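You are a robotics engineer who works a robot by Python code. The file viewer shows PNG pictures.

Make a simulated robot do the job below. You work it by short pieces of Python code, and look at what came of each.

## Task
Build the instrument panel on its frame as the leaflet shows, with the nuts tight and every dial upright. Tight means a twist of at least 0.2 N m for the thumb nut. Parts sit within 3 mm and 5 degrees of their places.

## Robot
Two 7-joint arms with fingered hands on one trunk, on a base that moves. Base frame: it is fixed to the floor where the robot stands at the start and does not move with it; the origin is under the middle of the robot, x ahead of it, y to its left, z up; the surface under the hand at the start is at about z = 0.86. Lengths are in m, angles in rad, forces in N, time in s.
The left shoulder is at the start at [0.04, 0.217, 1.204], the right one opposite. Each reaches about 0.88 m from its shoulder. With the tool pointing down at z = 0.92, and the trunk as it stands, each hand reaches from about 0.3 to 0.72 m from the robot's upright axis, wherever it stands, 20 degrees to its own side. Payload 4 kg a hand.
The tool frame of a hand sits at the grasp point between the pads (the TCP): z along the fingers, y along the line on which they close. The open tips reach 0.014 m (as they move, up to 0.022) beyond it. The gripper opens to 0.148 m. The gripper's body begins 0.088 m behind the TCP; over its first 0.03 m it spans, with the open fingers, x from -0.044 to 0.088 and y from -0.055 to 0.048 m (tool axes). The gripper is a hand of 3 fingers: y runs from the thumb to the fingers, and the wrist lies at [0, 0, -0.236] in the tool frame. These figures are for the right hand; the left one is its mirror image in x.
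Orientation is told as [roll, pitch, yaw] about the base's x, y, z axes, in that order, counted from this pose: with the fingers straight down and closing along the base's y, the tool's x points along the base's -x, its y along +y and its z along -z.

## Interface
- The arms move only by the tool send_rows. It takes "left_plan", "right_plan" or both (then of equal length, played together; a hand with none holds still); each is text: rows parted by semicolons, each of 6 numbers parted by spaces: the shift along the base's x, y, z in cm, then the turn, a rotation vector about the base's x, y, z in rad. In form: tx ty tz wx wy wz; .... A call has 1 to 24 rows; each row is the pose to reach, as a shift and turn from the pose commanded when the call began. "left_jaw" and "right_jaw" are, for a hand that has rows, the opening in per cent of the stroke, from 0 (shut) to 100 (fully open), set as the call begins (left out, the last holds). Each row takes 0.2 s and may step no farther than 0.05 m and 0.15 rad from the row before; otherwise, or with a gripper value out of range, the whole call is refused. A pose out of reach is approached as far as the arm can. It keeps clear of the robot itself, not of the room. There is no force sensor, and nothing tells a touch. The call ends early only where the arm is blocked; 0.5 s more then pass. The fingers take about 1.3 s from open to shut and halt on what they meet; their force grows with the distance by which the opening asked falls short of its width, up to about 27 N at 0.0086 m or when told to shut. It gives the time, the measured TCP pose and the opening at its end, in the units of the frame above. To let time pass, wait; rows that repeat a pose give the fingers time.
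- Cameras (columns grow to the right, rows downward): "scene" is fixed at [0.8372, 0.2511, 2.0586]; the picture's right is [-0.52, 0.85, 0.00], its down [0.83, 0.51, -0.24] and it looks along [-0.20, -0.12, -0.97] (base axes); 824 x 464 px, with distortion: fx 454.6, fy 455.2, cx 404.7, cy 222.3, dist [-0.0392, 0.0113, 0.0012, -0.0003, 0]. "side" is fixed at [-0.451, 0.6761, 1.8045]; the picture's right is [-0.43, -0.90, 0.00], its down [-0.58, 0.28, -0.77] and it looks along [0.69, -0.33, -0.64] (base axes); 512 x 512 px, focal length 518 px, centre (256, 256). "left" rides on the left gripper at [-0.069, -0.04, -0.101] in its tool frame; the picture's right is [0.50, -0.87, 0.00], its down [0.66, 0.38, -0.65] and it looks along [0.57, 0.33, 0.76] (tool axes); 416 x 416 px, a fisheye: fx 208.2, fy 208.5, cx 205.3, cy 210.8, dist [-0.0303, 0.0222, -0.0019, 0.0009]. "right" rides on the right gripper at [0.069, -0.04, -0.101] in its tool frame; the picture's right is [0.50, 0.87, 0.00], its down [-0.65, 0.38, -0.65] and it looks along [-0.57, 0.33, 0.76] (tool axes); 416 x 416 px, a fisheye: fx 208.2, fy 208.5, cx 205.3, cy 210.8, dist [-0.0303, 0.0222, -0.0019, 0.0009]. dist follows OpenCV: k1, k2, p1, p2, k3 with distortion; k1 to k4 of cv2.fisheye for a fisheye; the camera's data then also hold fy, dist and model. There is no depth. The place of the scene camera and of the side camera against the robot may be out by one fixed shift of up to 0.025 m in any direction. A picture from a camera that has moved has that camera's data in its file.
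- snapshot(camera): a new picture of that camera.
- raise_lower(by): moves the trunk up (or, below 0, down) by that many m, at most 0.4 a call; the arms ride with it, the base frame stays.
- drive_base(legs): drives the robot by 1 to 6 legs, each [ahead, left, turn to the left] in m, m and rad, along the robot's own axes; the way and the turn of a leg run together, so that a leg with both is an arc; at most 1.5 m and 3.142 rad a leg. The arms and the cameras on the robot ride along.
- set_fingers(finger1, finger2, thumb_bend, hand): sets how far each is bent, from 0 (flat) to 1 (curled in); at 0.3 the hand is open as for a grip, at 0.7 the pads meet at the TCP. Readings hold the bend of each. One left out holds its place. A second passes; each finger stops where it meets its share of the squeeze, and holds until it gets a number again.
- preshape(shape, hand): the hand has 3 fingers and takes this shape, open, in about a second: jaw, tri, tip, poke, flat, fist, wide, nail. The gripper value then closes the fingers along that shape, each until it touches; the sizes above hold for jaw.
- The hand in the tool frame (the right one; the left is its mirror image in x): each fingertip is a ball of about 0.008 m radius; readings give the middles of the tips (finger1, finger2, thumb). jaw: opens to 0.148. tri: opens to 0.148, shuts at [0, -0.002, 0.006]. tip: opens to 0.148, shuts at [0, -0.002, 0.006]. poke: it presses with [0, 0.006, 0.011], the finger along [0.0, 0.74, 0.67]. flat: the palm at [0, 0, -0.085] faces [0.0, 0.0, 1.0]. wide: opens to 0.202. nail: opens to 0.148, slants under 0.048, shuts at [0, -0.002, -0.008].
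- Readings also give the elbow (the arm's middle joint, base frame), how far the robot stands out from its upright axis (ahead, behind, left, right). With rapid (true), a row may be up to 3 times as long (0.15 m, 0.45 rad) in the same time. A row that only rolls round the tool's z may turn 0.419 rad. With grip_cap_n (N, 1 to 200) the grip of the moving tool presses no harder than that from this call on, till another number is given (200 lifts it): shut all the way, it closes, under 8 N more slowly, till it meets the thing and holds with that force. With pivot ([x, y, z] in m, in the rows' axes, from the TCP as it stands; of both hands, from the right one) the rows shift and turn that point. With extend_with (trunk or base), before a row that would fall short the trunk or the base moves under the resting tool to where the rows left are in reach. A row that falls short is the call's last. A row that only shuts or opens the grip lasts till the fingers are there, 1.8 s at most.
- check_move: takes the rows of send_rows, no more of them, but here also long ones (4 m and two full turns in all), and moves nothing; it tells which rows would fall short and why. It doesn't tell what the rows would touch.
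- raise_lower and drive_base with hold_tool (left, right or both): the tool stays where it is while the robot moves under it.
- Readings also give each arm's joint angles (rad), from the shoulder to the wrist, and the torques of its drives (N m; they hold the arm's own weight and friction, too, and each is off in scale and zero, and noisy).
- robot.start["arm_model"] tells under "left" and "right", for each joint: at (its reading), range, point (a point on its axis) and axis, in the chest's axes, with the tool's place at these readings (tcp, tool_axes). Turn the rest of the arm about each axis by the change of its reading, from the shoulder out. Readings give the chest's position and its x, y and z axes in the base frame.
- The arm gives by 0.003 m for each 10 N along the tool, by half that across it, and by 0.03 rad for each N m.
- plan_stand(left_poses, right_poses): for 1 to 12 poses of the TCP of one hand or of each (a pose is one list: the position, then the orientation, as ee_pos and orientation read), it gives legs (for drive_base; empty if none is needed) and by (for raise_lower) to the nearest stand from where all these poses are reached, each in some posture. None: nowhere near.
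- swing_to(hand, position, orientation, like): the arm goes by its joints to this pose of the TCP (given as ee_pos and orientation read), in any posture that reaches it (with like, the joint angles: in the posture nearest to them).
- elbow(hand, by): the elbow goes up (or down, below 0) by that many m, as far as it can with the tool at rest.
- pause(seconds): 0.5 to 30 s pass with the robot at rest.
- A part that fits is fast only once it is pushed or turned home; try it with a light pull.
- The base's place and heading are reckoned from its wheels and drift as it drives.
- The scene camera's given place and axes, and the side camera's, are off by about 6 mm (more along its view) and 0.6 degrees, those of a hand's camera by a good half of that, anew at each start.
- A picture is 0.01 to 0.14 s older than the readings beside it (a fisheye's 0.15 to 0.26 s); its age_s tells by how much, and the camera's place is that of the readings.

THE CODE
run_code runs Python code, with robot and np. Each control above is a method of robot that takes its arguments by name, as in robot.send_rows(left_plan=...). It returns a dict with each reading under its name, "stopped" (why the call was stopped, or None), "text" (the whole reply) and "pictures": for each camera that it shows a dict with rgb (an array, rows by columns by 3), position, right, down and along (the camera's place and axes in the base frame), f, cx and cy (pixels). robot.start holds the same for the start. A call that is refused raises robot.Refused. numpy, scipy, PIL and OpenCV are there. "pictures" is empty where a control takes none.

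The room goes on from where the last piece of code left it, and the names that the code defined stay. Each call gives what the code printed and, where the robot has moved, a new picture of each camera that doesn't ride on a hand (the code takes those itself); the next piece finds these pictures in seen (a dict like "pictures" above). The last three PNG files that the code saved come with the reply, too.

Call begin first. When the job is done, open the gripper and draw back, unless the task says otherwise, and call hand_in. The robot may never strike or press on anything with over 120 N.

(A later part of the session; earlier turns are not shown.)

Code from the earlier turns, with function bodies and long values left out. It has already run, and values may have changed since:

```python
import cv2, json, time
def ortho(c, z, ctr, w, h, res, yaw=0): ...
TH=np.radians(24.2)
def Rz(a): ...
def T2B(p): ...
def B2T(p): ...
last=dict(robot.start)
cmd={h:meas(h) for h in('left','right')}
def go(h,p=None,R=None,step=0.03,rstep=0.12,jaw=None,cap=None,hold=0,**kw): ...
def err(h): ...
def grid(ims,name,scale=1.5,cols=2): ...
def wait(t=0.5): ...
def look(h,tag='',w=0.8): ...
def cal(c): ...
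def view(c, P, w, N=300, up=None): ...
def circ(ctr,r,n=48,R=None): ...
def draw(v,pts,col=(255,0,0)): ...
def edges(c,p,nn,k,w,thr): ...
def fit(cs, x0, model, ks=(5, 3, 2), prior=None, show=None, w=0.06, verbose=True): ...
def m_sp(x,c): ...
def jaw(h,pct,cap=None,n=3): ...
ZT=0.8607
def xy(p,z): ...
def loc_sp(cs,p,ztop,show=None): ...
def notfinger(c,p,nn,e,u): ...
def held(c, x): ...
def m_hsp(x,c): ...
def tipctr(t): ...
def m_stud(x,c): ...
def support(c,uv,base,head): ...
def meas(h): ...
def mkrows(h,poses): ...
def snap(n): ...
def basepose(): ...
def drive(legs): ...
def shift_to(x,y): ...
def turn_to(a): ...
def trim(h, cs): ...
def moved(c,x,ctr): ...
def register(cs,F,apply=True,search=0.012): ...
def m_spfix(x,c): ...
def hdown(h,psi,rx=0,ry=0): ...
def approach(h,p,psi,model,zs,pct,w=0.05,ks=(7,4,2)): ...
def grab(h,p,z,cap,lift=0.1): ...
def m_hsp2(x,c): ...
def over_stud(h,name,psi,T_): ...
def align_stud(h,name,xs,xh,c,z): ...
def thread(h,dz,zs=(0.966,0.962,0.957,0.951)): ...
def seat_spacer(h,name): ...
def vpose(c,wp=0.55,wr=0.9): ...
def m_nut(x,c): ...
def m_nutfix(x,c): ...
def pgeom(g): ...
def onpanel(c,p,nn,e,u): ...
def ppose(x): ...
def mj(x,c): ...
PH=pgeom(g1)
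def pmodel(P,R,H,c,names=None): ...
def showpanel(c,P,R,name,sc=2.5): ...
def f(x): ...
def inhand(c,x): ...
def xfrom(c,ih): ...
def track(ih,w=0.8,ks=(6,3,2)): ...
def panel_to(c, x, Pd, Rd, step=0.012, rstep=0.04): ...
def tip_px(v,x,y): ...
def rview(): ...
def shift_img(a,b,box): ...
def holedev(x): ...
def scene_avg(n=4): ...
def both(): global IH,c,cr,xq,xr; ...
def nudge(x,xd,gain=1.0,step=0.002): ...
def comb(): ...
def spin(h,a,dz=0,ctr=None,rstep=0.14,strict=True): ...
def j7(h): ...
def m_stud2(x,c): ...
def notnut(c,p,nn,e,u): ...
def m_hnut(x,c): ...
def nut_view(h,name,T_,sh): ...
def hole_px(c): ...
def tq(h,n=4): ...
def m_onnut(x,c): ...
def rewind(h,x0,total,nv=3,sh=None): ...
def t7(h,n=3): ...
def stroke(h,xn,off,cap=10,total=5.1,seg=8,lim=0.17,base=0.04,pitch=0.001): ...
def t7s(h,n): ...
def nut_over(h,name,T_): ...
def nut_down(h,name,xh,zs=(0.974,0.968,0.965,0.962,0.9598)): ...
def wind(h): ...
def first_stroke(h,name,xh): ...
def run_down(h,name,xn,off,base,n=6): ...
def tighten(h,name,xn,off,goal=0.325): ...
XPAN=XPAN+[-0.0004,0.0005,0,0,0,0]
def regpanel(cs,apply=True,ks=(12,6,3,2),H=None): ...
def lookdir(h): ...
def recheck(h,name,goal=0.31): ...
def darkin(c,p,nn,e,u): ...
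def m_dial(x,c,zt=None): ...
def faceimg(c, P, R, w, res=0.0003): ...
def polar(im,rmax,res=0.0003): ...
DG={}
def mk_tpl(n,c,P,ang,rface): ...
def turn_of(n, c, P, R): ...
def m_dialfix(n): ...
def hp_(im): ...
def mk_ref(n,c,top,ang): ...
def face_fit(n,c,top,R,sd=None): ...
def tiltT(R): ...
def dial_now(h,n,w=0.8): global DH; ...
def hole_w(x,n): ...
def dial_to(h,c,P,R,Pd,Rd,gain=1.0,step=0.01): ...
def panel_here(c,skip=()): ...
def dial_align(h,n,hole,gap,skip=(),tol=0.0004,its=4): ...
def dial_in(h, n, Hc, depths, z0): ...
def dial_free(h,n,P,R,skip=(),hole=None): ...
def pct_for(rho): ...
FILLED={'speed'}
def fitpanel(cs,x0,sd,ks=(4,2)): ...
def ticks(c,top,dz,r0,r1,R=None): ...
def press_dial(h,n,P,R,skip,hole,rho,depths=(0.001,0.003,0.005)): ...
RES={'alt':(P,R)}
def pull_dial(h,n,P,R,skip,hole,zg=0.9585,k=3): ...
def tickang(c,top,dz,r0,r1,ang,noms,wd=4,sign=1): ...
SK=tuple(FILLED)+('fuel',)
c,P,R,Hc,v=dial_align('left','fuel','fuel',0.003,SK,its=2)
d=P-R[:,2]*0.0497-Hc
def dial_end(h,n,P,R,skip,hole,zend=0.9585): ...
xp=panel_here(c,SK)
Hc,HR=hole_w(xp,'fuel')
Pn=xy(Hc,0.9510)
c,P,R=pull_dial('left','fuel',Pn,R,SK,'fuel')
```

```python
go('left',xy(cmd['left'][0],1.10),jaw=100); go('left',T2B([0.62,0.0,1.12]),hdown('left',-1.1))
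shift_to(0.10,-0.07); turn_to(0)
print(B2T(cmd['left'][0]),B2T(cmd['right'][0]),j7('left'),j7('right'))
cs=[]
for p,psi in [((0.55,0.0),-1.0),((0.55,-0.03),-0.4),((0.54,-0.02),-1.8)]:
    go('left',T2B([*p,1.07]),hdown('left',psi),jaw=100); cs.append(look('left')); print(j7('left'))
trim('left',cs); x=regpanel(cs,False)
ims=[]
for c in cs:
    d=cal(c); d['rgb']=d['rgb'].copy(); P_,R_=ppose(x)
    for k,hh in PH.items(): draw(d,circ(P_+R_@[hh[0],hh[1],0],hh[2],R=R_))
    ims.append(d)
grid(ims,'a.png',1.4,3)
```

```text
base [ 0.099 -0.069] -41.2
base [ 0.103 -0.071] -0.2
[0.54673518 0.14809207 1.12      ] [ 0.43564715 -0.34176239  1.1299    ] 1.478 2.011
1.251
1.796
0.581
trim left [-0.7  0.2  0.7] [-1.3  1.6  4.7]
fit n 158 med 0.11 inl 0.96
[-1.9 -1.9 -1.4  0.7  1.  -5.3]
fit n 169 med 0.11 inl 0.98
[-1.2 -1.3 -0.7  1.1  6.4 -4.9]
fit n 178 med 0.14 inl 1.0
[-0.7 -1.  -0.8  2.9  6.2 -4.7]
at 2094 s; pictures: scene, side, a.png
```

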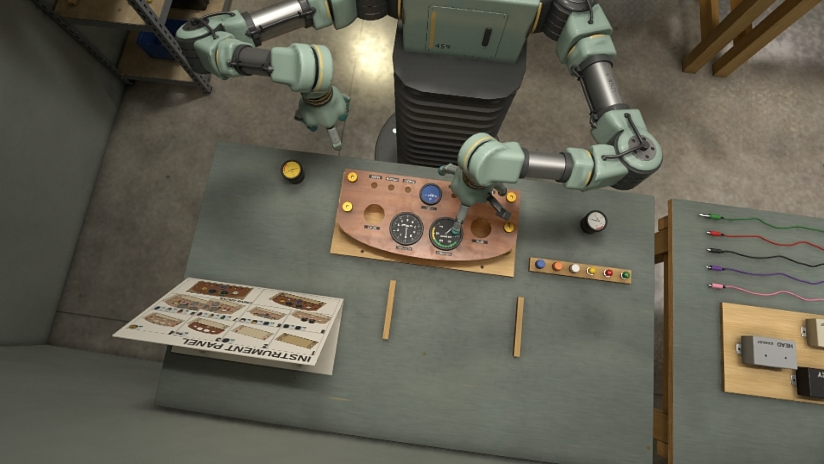

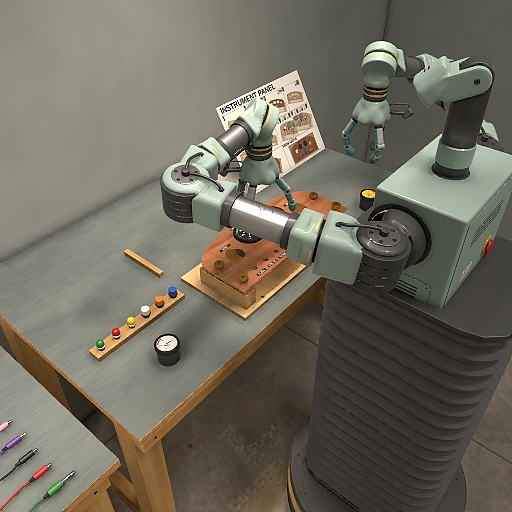

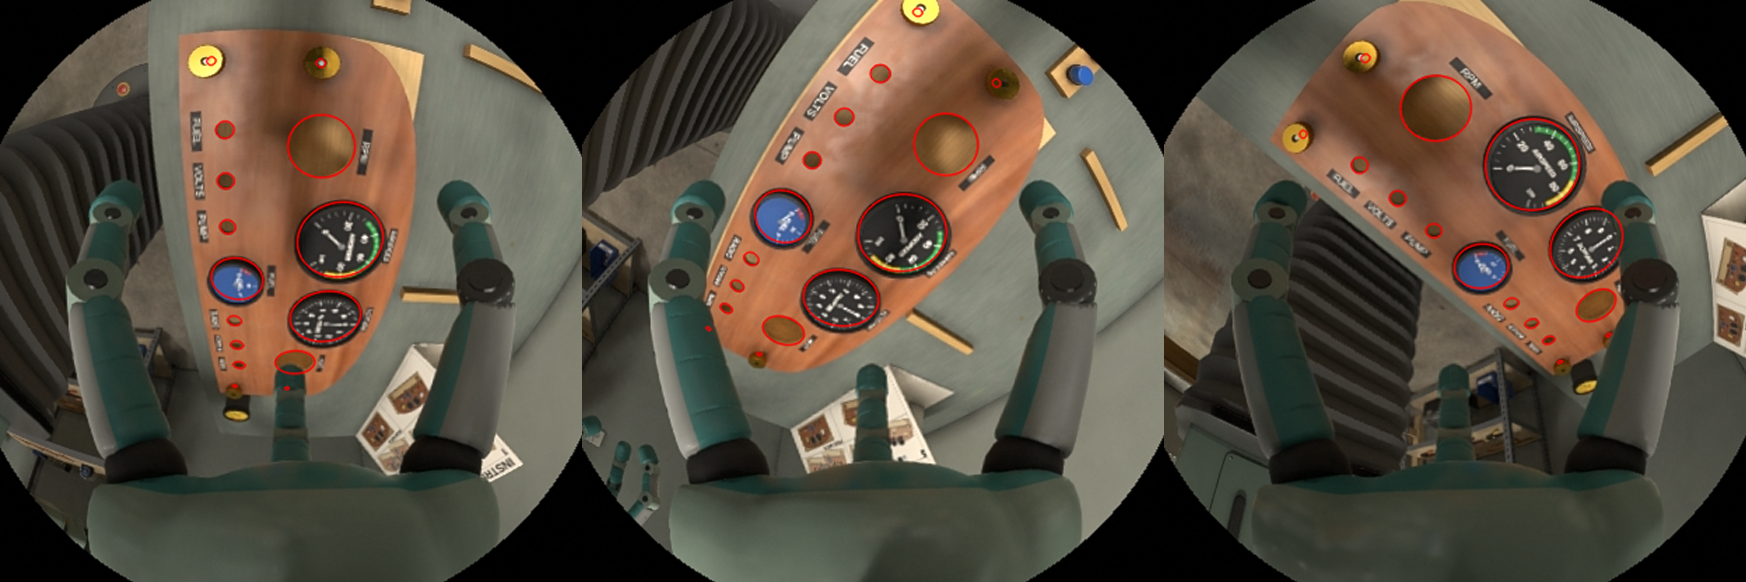

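```python
x=regpanel(cs,True)
go('left',T2B([0.507,0.343,1.07]),hdown('left',-1.0),jaw=70); go('left',T2B([0.507,0.343,0.99])); c=cal(look('left')); print(j7('left'),err('left'))
DG['rpm']={k:v for k,v in DG['fuel'].items() if k!='ref'}; DG['heat']=dict(DG['rpm'])
sh=[]; p=fit([c],T2B([0.507,0.343,0])[:2],m_dialfix('rpm'),ks=(7,4,2),show=sh,w=0.11); print(B2T(xy(p,0)))
top=xy(p,ZT+DG['rpm']['H'])
grid([ortho(c,top[2]-0.001,top,0.08,0.08,0.08/600,TH),cv2.resize(sh[0]['rgb'],(600,600)),cv2.resize(c['rgb'],(600,600))],'a.png',1,3)
```

```text
fit n 158 med 0.11 inl 0.96
[-1.9 -1.9 -1.4  0.7  1.  -5.3]
fit n 169 med 0.11 inl 0.98
[-1.2 -1.3 -0.7  1.1  6.4 -4.9]
fit n 178 med 0.14 inl 1.0
[-0.7 -1.  -0.8  2.9  6.2 -4.7]
0.614 (array([-0.1, -1.3,  2.5]), array([ 0.09,  0.35, -0.19]))
fit n 71 med 0.16 inl 0.94
[0.50770308 0.34452021 0.        ]
at 2100 s; pictures: scene, side, a.png
```

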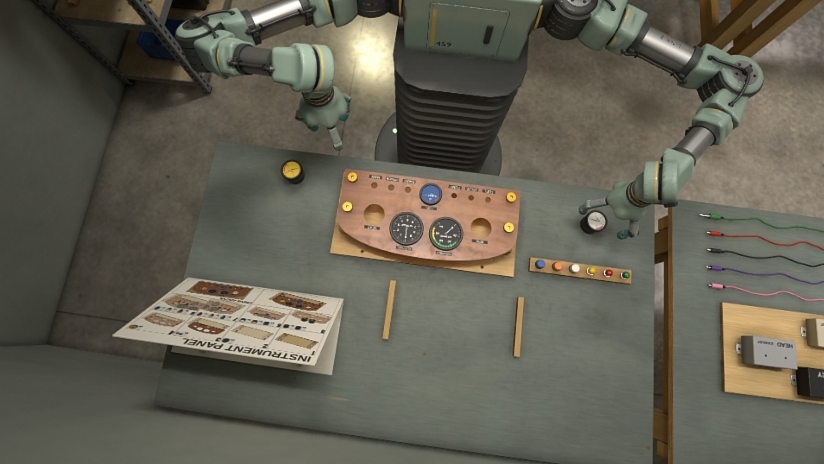

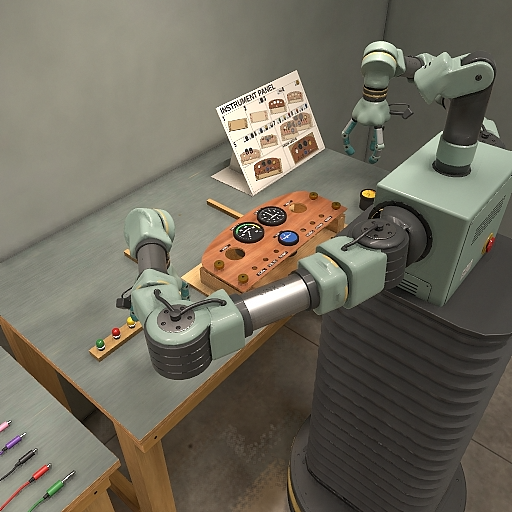

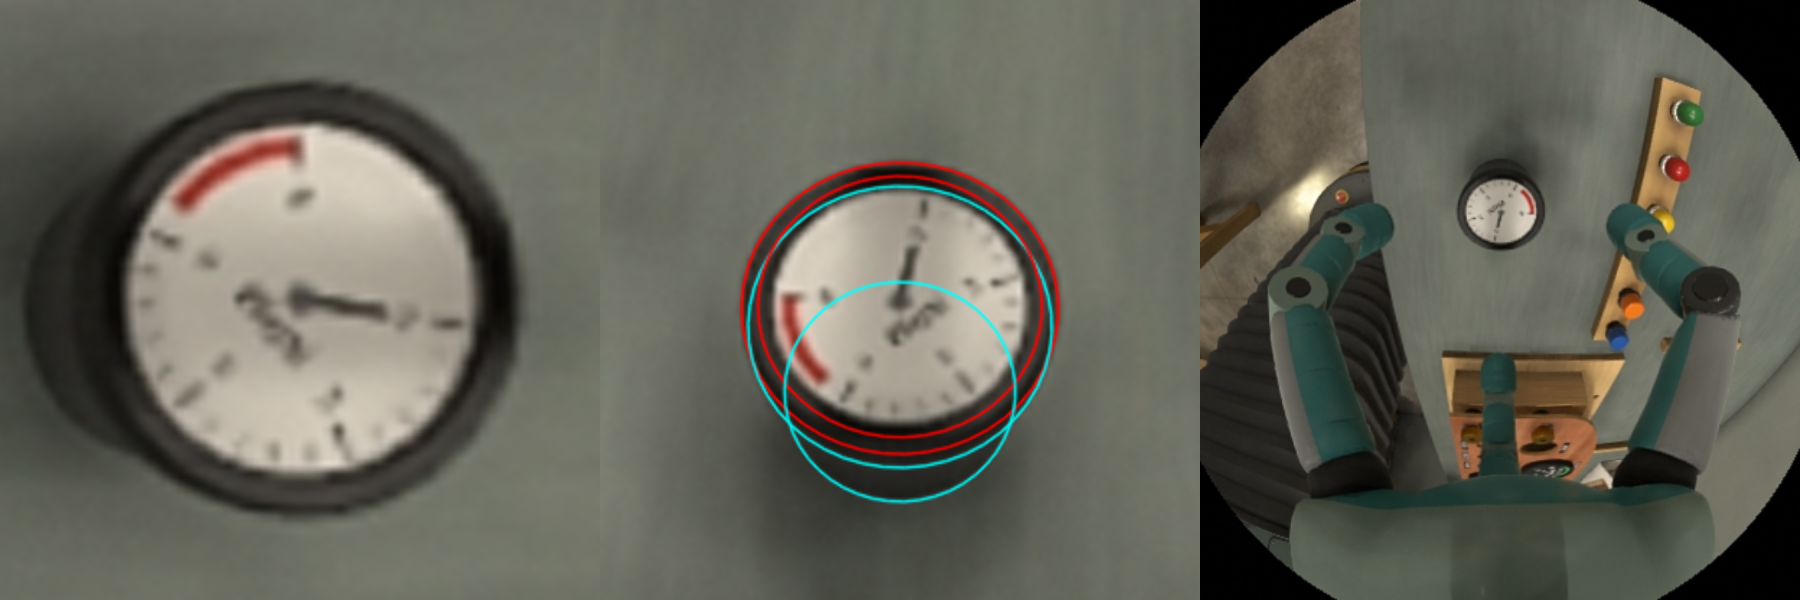

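```python
psi=np.radians(46)
go('left',xy(p,0.99),hdown('left',psi)); 
p,sh,c=approach('left',p,psi,m_dialfix('rpm'),[0.97,0.935],pct_for(0.046),w=0.11,ks=(3,2))
def dial_top(c,x,zp=None):
    x=fit([c],x,m_dial,ks=(2,2),prior=lambda y:np.r_[(y[3:]-[0.029,0.0093,0.026])/0.0003,(y[2]-ZT-0.0497)/0.0005]); print(B2T(x[:3]).round(4),x[3:].round(4)); return x
x=dial_top(c,np.r_[p,ZT+0.0497,0.029,0.0093,0.026]); top=x[:3].copy()
go('left',xy(top,top[2]+0.001),step=0.004); c=cal(look('left')); x=dial_top(c,x); top=x[:3].copy(); print(B2T(c['tcp']),j7('left'))
o=tickang(c,top,0.0008,0.018,0.0205,131,[130,65,0,-65],sign=-1); print(o,o.mean())
grid([ortho(c,top[2]-0.0008,top,0.06,0.06,0.06/800,TH+np.radians(131)),cv2.resize(c['rgb'],(800,800))],'a.png',1,2)
```

```text
fit n 108 med 0.11 inl 0.98
0.97 [0.5079 0.3454] [-0.8  0.3  0.3]
fit n 108 med 0.13 inl 0.97
0.935 [0.5084 0.3455] [-0.1 -0.9 -1.7]
fit n 112 med 0.1 inl 0.97
[0.5085 0.3456 0.9104] [0.0289 0.0093 0.0261]
fit n 100 med 0.14 inl 0.97
[0.5089 0.3458 0.9105] [0.0291 0.0093 0.0262]
[0.5081372  0.34487192 0.91025443] 2.477
[-0.34  0.32 -0.04  0.15] 0.022499999999999992
at 2112 s; pictures: scene, side, a.png
```

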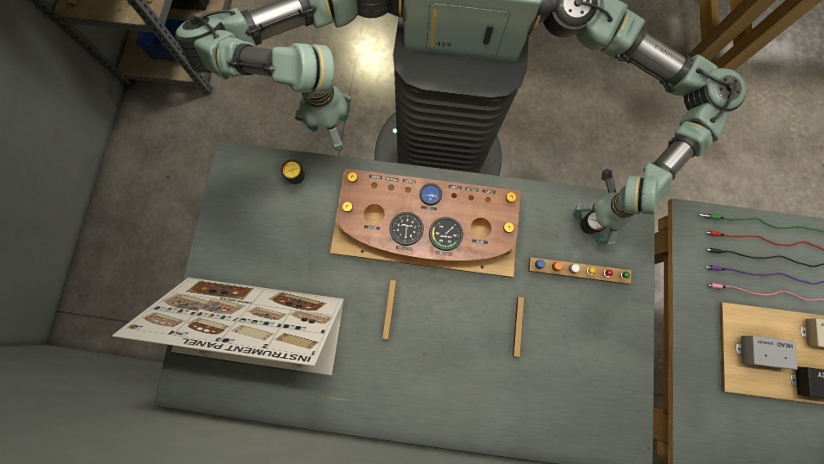

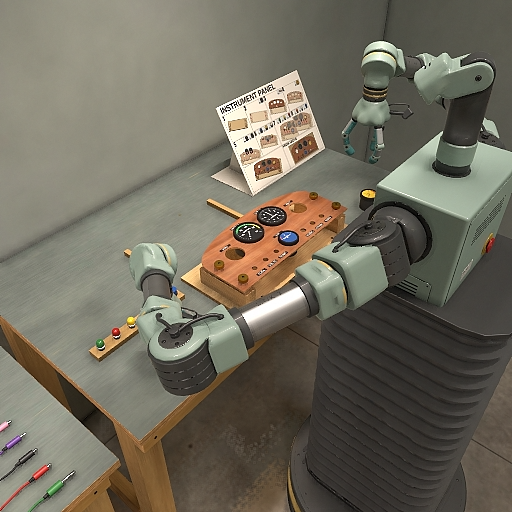

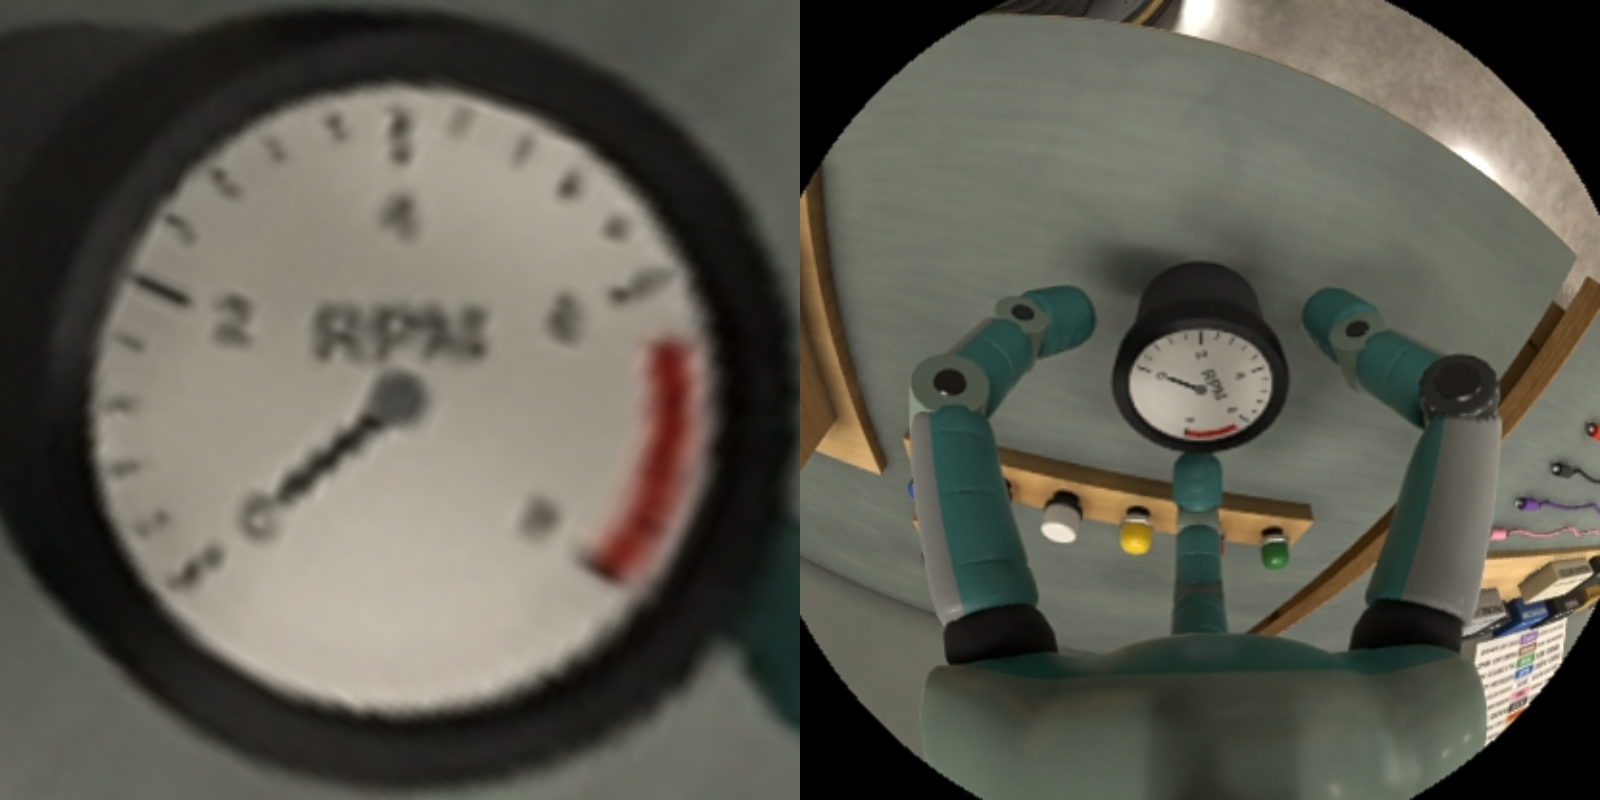

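```python
go('left',xy(top,top[2]+0.002),step=0.002); c=cal(look('left')); x=dial_top(c,x); top=x[:3].copy(); print(B2T(c['tcp']))
mk_ref('rpm',c,top,131.0)
DH=(c['R'].T@(top-c['tcp']),c['R'].T@Rz(TH+np.radians(131.0)))
jaw('left',0,cap=11,n=4); wait(0.5); c1,P,R=dial_now('left','rpm')
go('left',cmd['left'][0]+[0,0,0.012],step=0.004); c2,P,R=dial_now('left','rpm'); d0=DH[0].copy(); wait(1); c2,P,R=dial_now('left','rpm')
assert P[2]>0.919 and np.linalg.norm(DH[0]-d0)<0.0006
go('left',xy(cmd['left'][0],1.035),step=0.015)
Hc,HR=hole_w(XPAN,'rpm')
Rt=HR@DH[1].T; pt=Hc+[0,0,0.0497+0.04]-Rt@DH[0]
go('left',pt,Rt,step=0.02,rstep=0.08); SK=tuple(FILLED)+('rpm',)
c,P,R,Hc,v=dial_align('left','rpm','rpm',0.010,SK,its=3); print(j7('left'))
grid([v,cv2.resize(c['rgb'],(700,700))],'a.png',1)
```

```text
fit n 103 med 0.15 inl 0.98
[0.5083 0.3452 0.9107] [0.0291 0.0093 0.0261]
[0.50884088 0.34521396 0.91211023]
dial [0.5101 0.3444 0.9111] [ 8.0000e-02 -2.0000e-02  1.3125e+02] q 0.98 in hand [0.3 1.5 0.8] w 0.0528
dial [0.5107 0.3447 0.9231] [ 3.000e-02 -6.000e-02  1.313e+02] q 0.98 in hand [0.3 1.6 0.8] w 0.0528
dial [0.5107 0.3447 0.9231] [ 2.0000e-02 -6.0000e-02  1.3128e+02] q 0.98 in hand [0.3 1.6 0.8] w 0.0528
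dial [0.5738 0.038  1.0319] [ 0.56  0.04 -0.24] q 0.95 in hand [0.4 1.4 1. ] w 0.0519
fit n 98 med 0.21 inl 0.89
hole [-0.7  0.3 -0. ] foot to hole [  0.13   0.72 -39.74] turn [ 0.56  0.04 -0.1 ]
dial [0.574  0.0394 1.0025] [ 0.15 -0.11 -0.36] q 0.95 in hand [0.4 1.4 1. ] w 0.0519
fit n 103 med 0.15 inl 0.88
hole [-0.1 -0.6 -0.6] foot to hole [  0.17  -1.69 -10.86] turn [ 0.15 -0.11 -0.09]
dial [0.5736 0.0372 1.0021] [ 0.15 -0.04 -0.35] q 0.95 in hand [0.4 1.4 1. ] w 0.0519
fit n 104 med 0.11 inl 0.88
hole [ 0.5 -0.5 -0. ] foot to hole [ 1.18  0.61 -9.97] turn [ 0.15 -0.04 -0.04]
0.799
at 2135 s; pictures: scene, side, a.png
```

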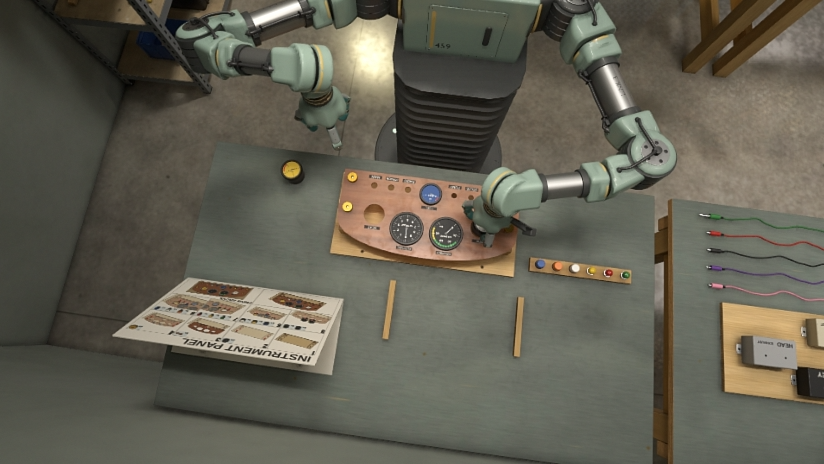

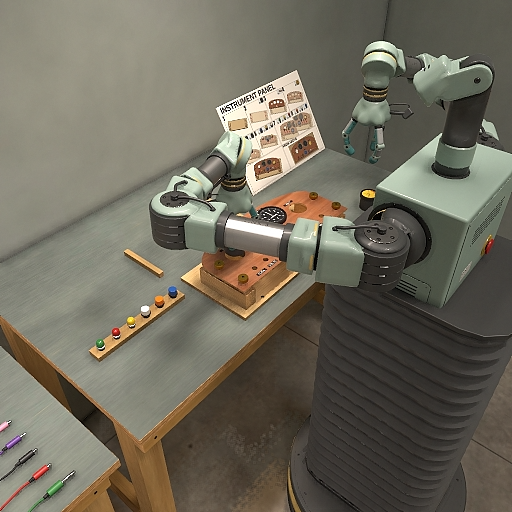

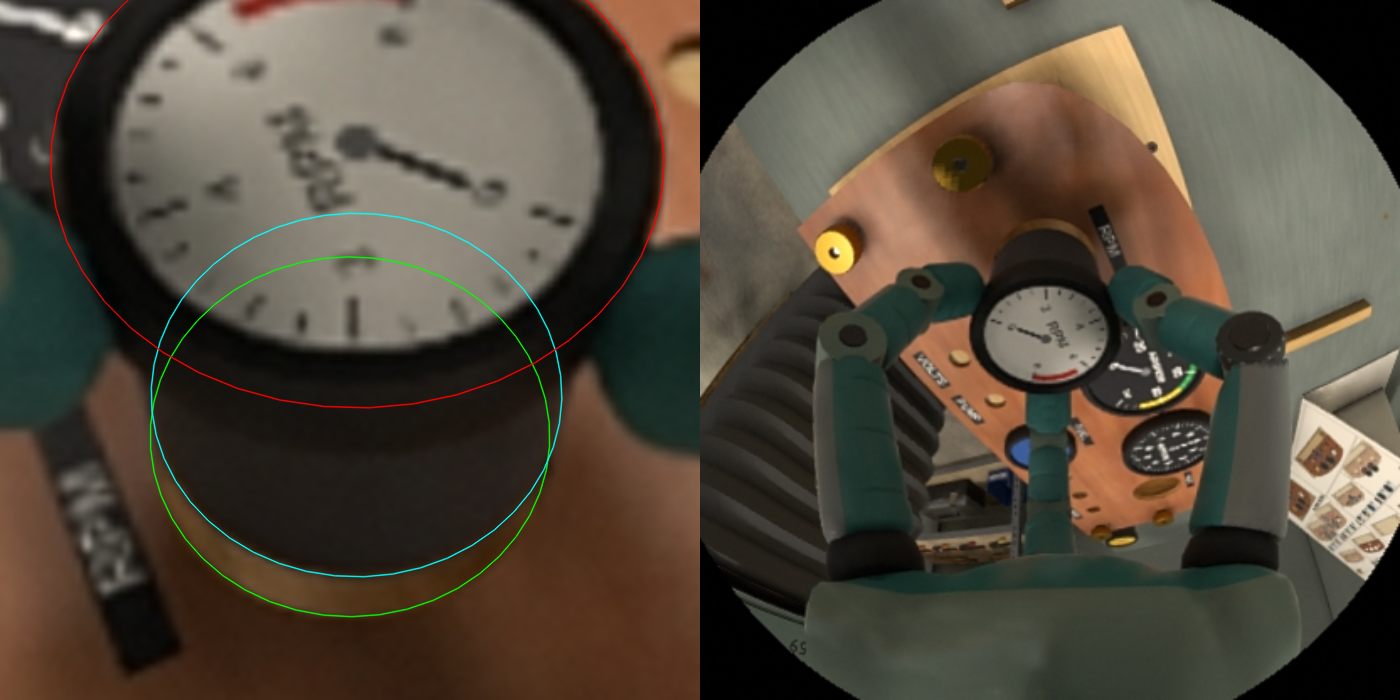

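```python
c,P,R,Hc,v=dial_align('left','rpm','rpm',0.003,SK,its=2)
c,P,R=dial_now('left','rpm'); xp=panel_here(c,SK); Hc,HR=hole_w(xp,'rpm'); d=P-R[:,2]*0.0497-Hc; print(B2T(d)*1e3)
c,P,R,ok=dial_in('left','rpm',Hc,[0.001,0.004,0.008,0.018,0.027],d[2])
grid([v,cv2.resize(c['rgb'],(700,700))],'a.png',1)
```

```text
dial [0.5751 0.0381 1.0016] [-0.29 -0.11 -0.33] q 0.95 in hand [0.4 1.4 1. ] w 0.0519
fit n 98 med 0.11 inl 0.94
hole [ 0.2 -0.2  0.1] foot to hole [-0.93  0.   -9.37] turn [-0.29 -0.11 -0.13]
dial [0.574  0.0379 0.996 ] [ 0.19 -0.11  0.16] q 0.95 in hand [0.4 1.4 1. ] w 0.0519
fit n 99 med 0.1 inl 0.91
hole [-0.1 -0.2  0.6] foot to hole [ 0.28  0.23 -3.21] turn [ 0.19 -0.11  0.37]
dial [0.574  0.0379 0.996 ] [ 0.19 -0.11  0.17] q 0.95 in hand [0.4 1.4 1. ] w 0.0519
fit n 100 med 0.11 inl 0.91
[-0.31856732 -0.23345657  3.29442776]
dial [0.5732 0.0374 0.9903] [-0.73 -0.28  0.17] q 0.96 in hand [0.4 1.9 0.8] w 0.0532
  depth 0.001 slip 0.47 rot 0.92 dtorque [0.1, -0.1, 0.0, 0.0, 0.0, -0.0, 0.0]
dial [0.5733 0.0385 0.9881] [ 0.12  0.01 -0.01] q 0.95 in hand [0.2 1.3 0.8] w 0.052
  depth 0.004 slip 0.26 rot 0.27 dtorque [0.1, -0.0, 0.1, 0.1, -0.0, -0.0, -0.0]
dial [0.574  0.0375 0.9839] [0.11 0.31 0.64] q 0.95 in hand [0.8 1.4 1.2] w 0.0495
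  depth 0.008 slip 0.42 rot 0.7 dtorque [0.1, 0.1, 0.0, 0.2, -0.0, -0.0, -0.0]
dial [0.5746 0.0375 0.9738] [0.29 0.35 0.04] q 0.95 in hand [0.7 1.4 1.3] w 0.0495
  depth 0.018 slip 0.4 rot 0.49 dtorque [0.1, 0.2, 0.1, 0.3, 0.0, -0.0, -0.0]
dial [0.5739 0.0382 0.9642] [0.15 0.28 0.42] q 0.95 in hand [0.7 1.4 1.2] w 0.0495
  depth 0.027 slip 0.39 rot 0.52 dtorque [0.0, 0.2, 0.1, 0.4, 0.0, -0.0, 0.0]
at 2153 s; pictures: scene, side, a.png
```

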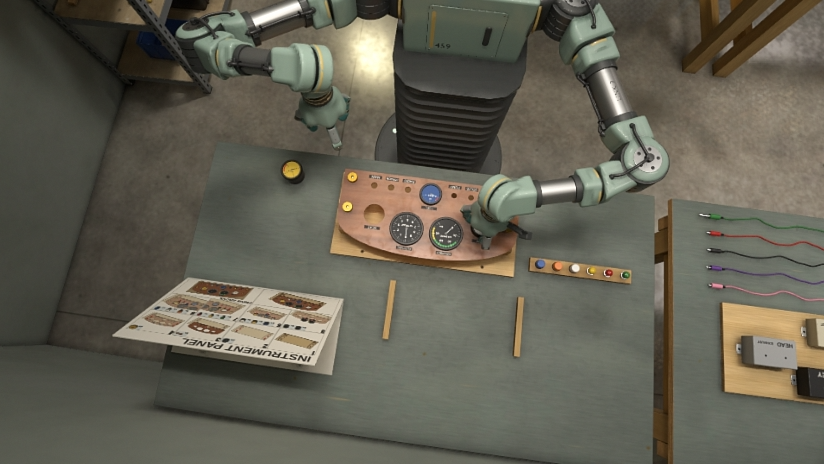

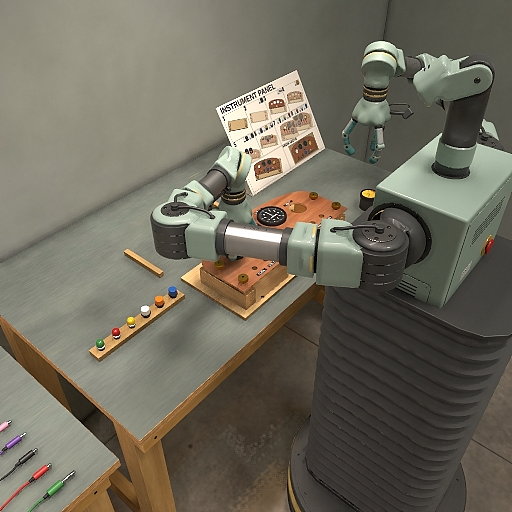

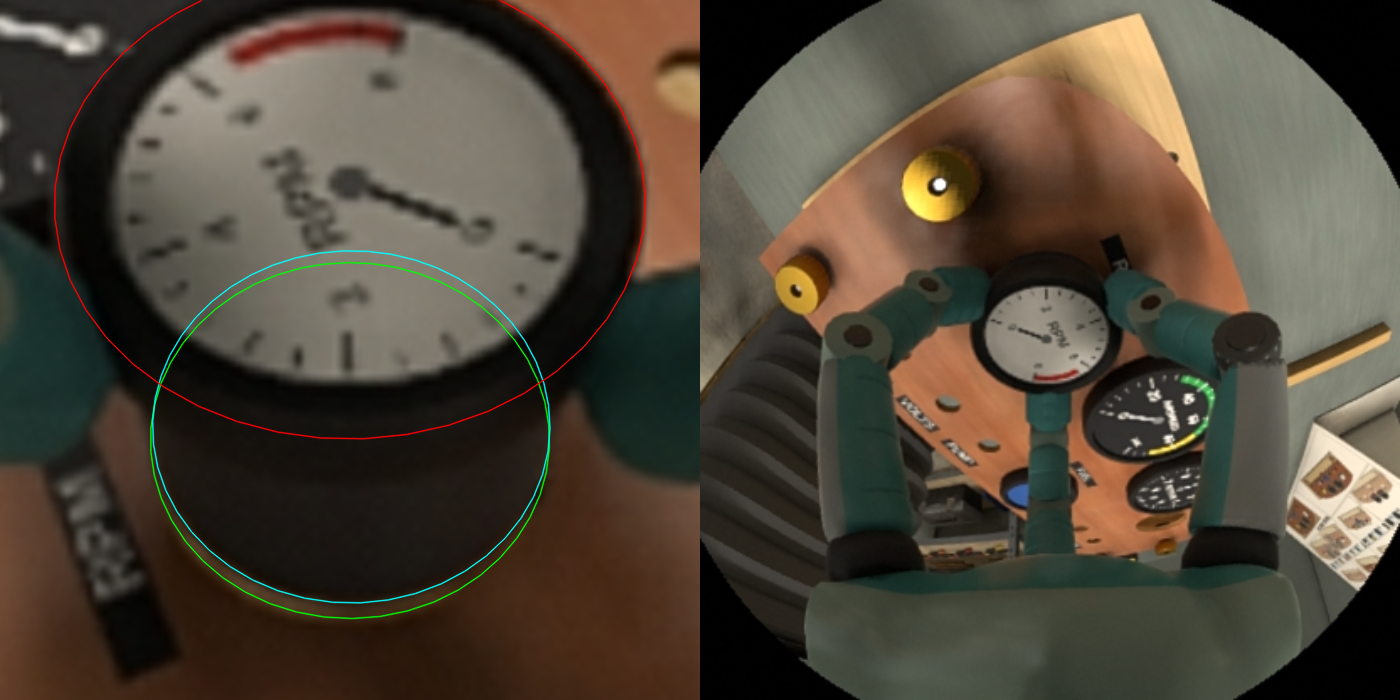

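```python
c,P,R=dial_end('left','rpm',P,R,SK,'rpm',zend=0.959); print(B2T(P))
assert abs(tiltT(R)[2])<2 and P[2]<0.954
Hc,HR=hole_w(XPAN,'rpm'); Pn=xy(Hc,0.9515)
c,P,R=press_dial('left','rpm',Pn,R,SK,'rpm',0.0255)
c,P,R=pull_dial('left','rpm',Pn,R,SK,'rpm',k=2)
FILLED.add('rpm'); RES['rpm']=(P,R)
grid([view(c,P,0.1,700),cv2.resize(c['rgb'],(700,700))],'a.png',1)
```

```text
fit n 105 med 0.11 inl 0.93
dial to hole [-0.24 -0.19 22.16] [0.16 0.3  0.66] q 0.95
fit n 105 med 0.11 inl 0.93
dial [0.5741 0.0374 0.9579] [ 0.35  0.35 -0.35] q 0.96 in hand [0.7 1.5 1.3] w 0.0495
fit n 101 med 0.12 inl 0.98
dial to hole [ 0.13 -0.47 15.26] [ 0.1   0.51 -0.26] q 0.96
5 0.0488
fit n 101 med 0.12 inl 0.98
dial to hole [ 0.36 -0.54 15.08] [ 0.42 -0.01  0.18] q 0.96
3 0.0485
fit n 102 med 0.11 inl 0.98
dial to hole [ 0.42 -0.48 14.95] [0.76 0.57 0.  ] q 0.96
2 0.0483
fit n 103 med 0.12 inl 0.98
dial to hole [-0.13 -1.01  9.97] [-2.58 10.49  0.31] q 0.45
1 0.0506
fit n 119 med 0.14 inl 0.91
dial to hole [ 0.34 -0.56  7.65] [ 0.17 -0.09  0.52] q 0.96
fit n 118 med 0.15 inl 0.91
dial to hole [ 0.38 -0.49  7.7 ] [ 0.21 -0.1   0.53] q 0.96
[0.57457868 0.03740754 0.95078733]
0.001 [-0.3 -1.5  0.9] [-0.9  0.6 -0.7 -0.2  0.   0.  -0. ]
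0.003 [ 0.  -1.4  2.6] [-3.2  0.9 -2.3 -0.2 -0.3  0.   0. ]
0.005 [ 0.2 -1.3  4.5] [-4.2 -0.3 -3.4 -0.4 -0.2 -0.2  0. ]
fit n 122 med 0.15 inl 0.85
dial to hole [ 0.07 -0.4   7.55] [0.57 0.12 0.55] q 0.96
fit n 105 med 0.11 inl 0.96
dial to hole [-0.33 -0.75  8.43] [0.07 0.03 0.62] q 0.96
fit n 106 med 0.12 inl 0.97
dial to hole [-0.45 -0.74  8.28] [0.21 0.13 0.57] q 0.96
[0.5737 0.0381 0.9582] 0.0539 [ 1.4 -0.1  0.9  0.1  0.   0.   0. ]
fit n 107 med 0.11 inl 0.96
dial to hole [ 0.04 -0.44  8.74] [ 0.39 -0.03  0.44] q 0.95
[0.5741 0.0382 0.9591] 0.0532 [ 1.7  0.   1.   0.1 -0.   0.1 -0. ]
fit n 114 med 0.14 inl 0.89
dial to hole [-0.44 -0.12  8.27] [0.52 0.1  0.6 ] q 0.96
at 2198 s; pictures: scene, side, a.png
```

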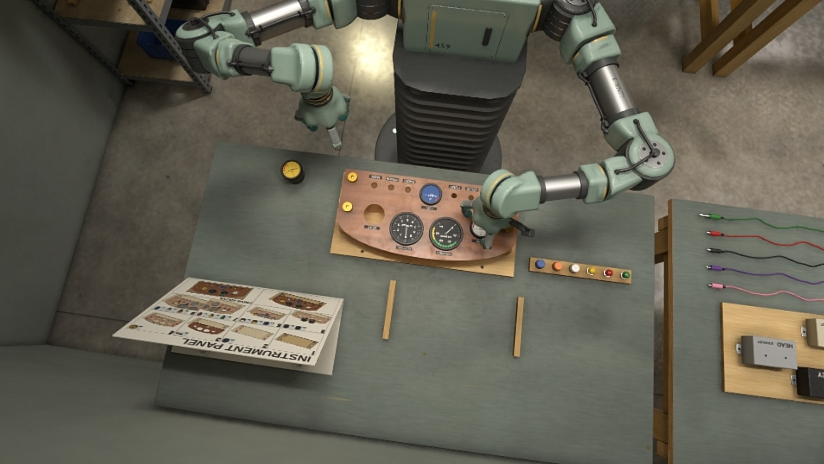

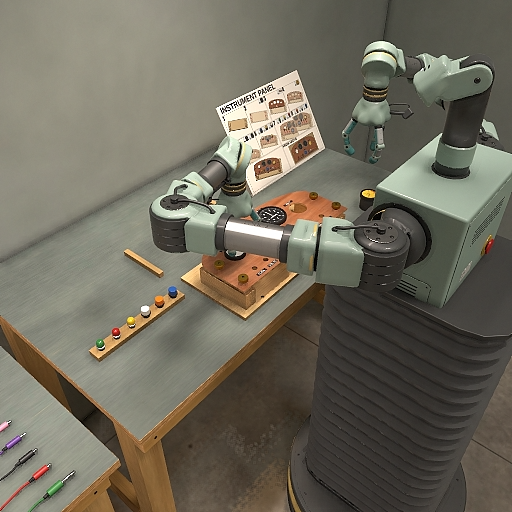

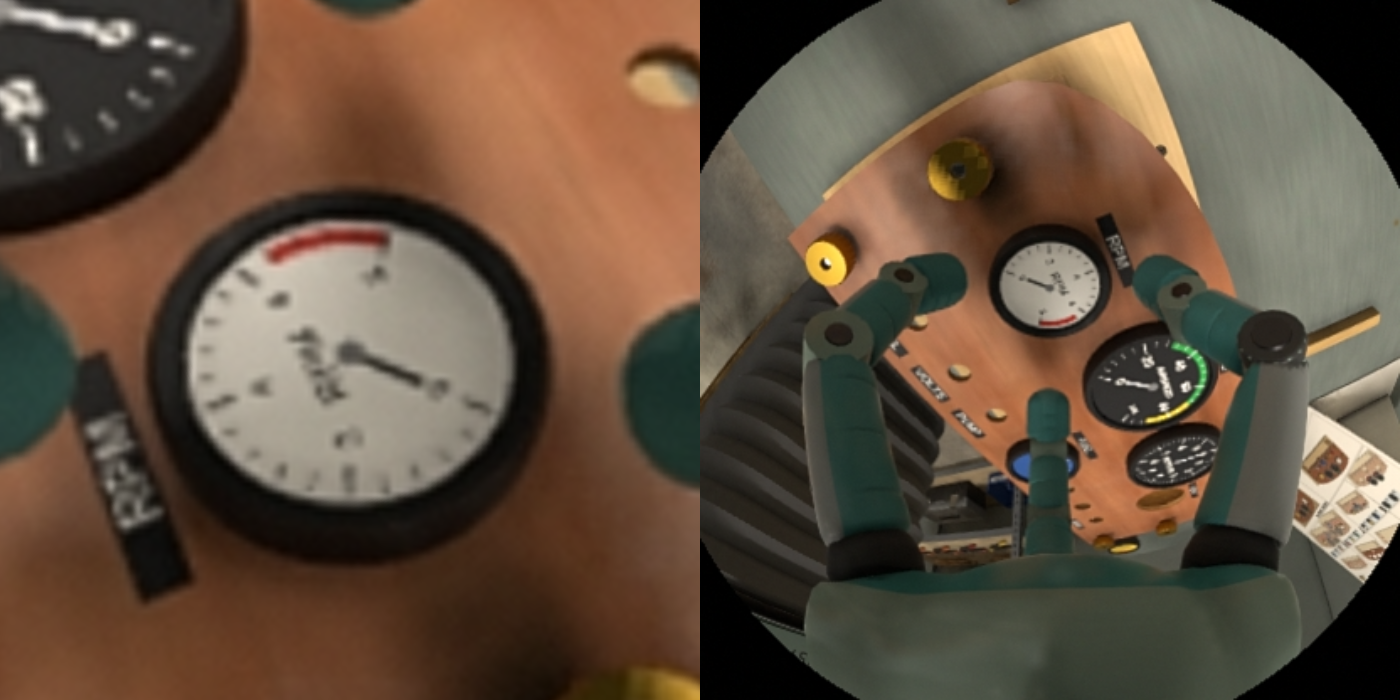

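```python
go('left',xy(cmd['left'][0],1.08)); go('left',T2B([0.56,0.33,1.08]),hdown('left',-0.5))
cs=[]
for p,psi in [((0.54,-0.22),0.6),((0.54,-0.2),1.2),((0.53,-0.21),1.8)]:
    go('right',T2B([*p,1.07]),hdown('right',psi),jaw=100); cs.append(look('right')); print(j7('right'))
trim('right',cs); x=regpanel(cs,False)
psi=np.radians(76)
go('right',T2B([0.473,-0.4785,1.07]),hdown('right',psi),jaw=pct_for(0.046))
p,sh,c=approach('right',T2B([0.473,-0.4785,0])[:2],psi,m_dialfix('heat'),[0.99,0.96,0.935],pct_for(0.046),w=0.11,ks=(6,3,2))
x=dial_top(c,np.r_[p,ZT+0.0497,0.029,0.0093,0.026]); top=x[:3].copy()
grid([ortho(c,top[2]-0.0008,top,0.07,0.07,0.07/600,TH+np.radians(-8.9)),cv2.resize(sh[-1]['rgb'],(600,600)),cv2.resize(c['rgb'],(600,600))],'a.png',1,3)
```

```text
1.58
1.065
0.518
trim right [-1.4 -0.4  0.8] [-1.3 -0.9  0.2]
fit n 124 med 0.18 inl 0.97
[-0.1  0.  -0.8 -1.7  0.1 -2.3]
fit n 96 med 0.14 inl 0.93
[-0.7  0.4 -0.8 -3.7  0.2 -4.4]
fit n 105 med 0.21 inl 0.92
[-0.2  0.5 -0.3 -4.5  0.2 -2.4]
fit n 73 med 0.18 inl 0.96
0.99 [ 0.4709 -0.4778] [ 1.5 -0.1  0.5]
fit n 70 med 0.13 inl 0.96
0.96 [ 0.4711 -0.4774] [ 0.5  1.9 -0.9]
fit n 70 med 0.1 inl 0.99
0.935 [ 0.4707 -0.4768] [ 1.6  1.  -0.6]
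fit n 74 med 0.1 inl 0.99
[ 0.4707 -0.4769  0.9104] [0.029  0.0093 0.026 ]
at 2220 s; pictures: scene, side, a.png
```

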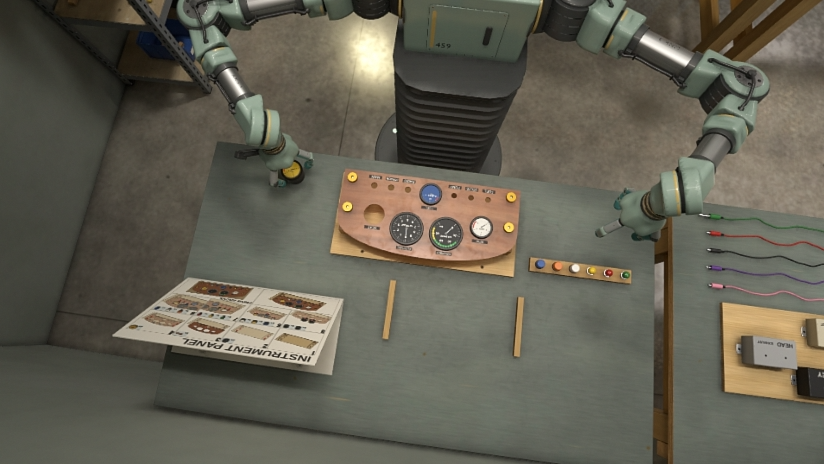

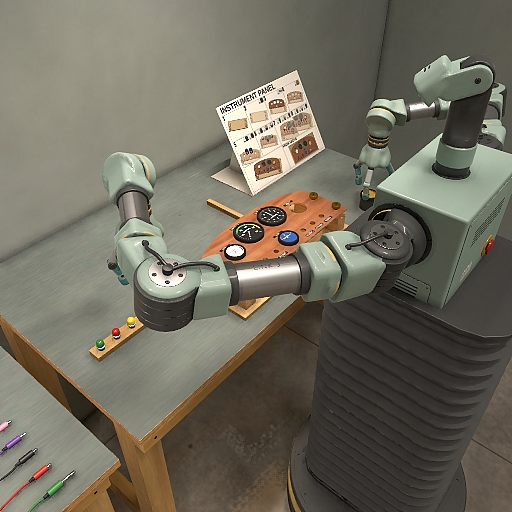

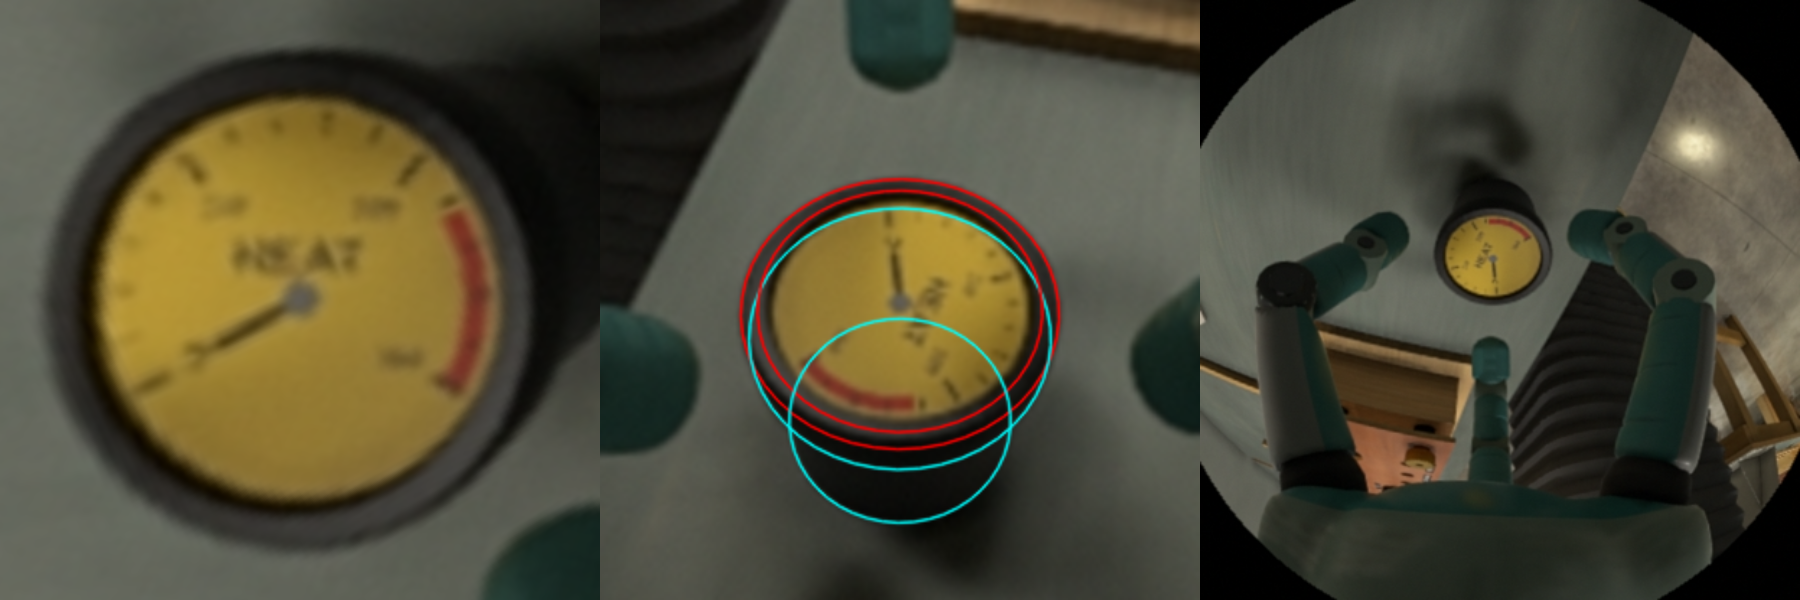

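```python
h='right'
go(h,xy(top,top[2]+0.0015),step=0.004); c=cal(look(h)); x=dial_top(c,x); top=x[:3].copy(); print(B2T(c['tcp']),j7(h))
o=tickang(c,top,0.0008,0.0175,0.0205,-8.9,[120,40,-40],sign=-1); print(o,o.mean()); ang=-8.9+o.mean()
assert abs(o.mean())<1.5 and abs(c['tcp'][2]-top[2]-0.001)<0.0015
mk_ref('heat',c,top,ang); im0=ortho(c,top[2]-0.0008,top,0.06,0.06,0.06/700,TH+np.radians(ang))
DH=(c['R'].T@(top-c['tcp']),c['R'].T@Rz(TH+np.radians(ang)))
jaw(h,0,cap=11,n=4); wait(0.5); c1,P,R=dial_now(h,'heat')
go(h,cmd[h][0]+[0,0,0.012],step=0.004); c2,P,R=dial_now(h,'heat'); d0=DH[0].copy(); wait(1); c2,P,R=dial_now(h,'heat')
assert P[2]>0.919 and np.linalg.norm(DH[0]-d0)<0.0006
go(h,xy(cmd[h][0],1.035),step=0.015)
Hc,HR=hole_w(XPAN,'heat')
Rt=HR@DH[1].T; pt=Hc+[0,0,0.0497+0.04]-Rt@DH[0]
go(h,pt,Rt,step=0.02,rstep=0.08); SK=tuple(FILLED)+('heat',)
c,P,R,Hc,v=dial_align(h,'heat','heat',0.010,SK,its=3); print(j7(h))
grid([im0,v,cv2.resize(c['rgb'],(700,700))],'a.png',0.85,3)
```

```text
fit n 74 med 0.11 inl 0.99
[ 0.4708 -0.4773  0.9104] [0.029  0.0093 0.026 ]
[ 0.47065359 -0.47704633  0.91222898] 0.504
[-0.55 -1.49 -0.19] -0.7433333333333333
dial [ 0.4692 -0.4764  0.9104] [  0.1   -0.07 -10.03] q 0.98 in hand [-0.3  1.5  1.7] w 0.0533
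dial [ 0.47   -0.4763  0.922 ] [-0.01 -0.   -9.98] q 0.98 in hand [-0.3  1.5  1.6] w 0.0533
dial [ 0.47   -0.4767  0.9221] [-0.04 -0.04 -8.86] q 0.99 in hand [0.2 1.4 1.6] w 0.0526
dial [ 0.5755 -0.2357  1.0328] [ 1.03 -0.82 -1.21] q 0.94 in hand [0.1 1.2 1.3] w 0.053
fit n 52 med 0.24 inl 0.79
hole [ 0.6  0.2 -0.2] foot to hole [ -0.57  -0.39 -40.84] turn [ 1.03 -0.82 -1.03]
dial [ 0.5732 -0.2352  1.0007] [ 0.03  0.16 -0.13] q 0.94 in hand [0.  1.2 1.3] w 0.053
fit n 74 med 0.15 inl 0.95
hole [ 0.5  0.7 -0.1] foot to hole [ 0.85  0.35 -8.58] turn [0.03 0.17 0.02]
dial [ 0.5733 -0.235   1.0022] [-0.    0.24  0.07] q 0.94 in hand [0.  1.2 1.4] w 0.0527
fit n 70 med 0.09 inl 0.93
hole [-0.1  0.3 -0.6] foot to hole [  0.1   -0.12 -10.61] turn [-0.01  0.24  0.23]
0.712
at 2241 s; pictures: scene, side, a.png
```

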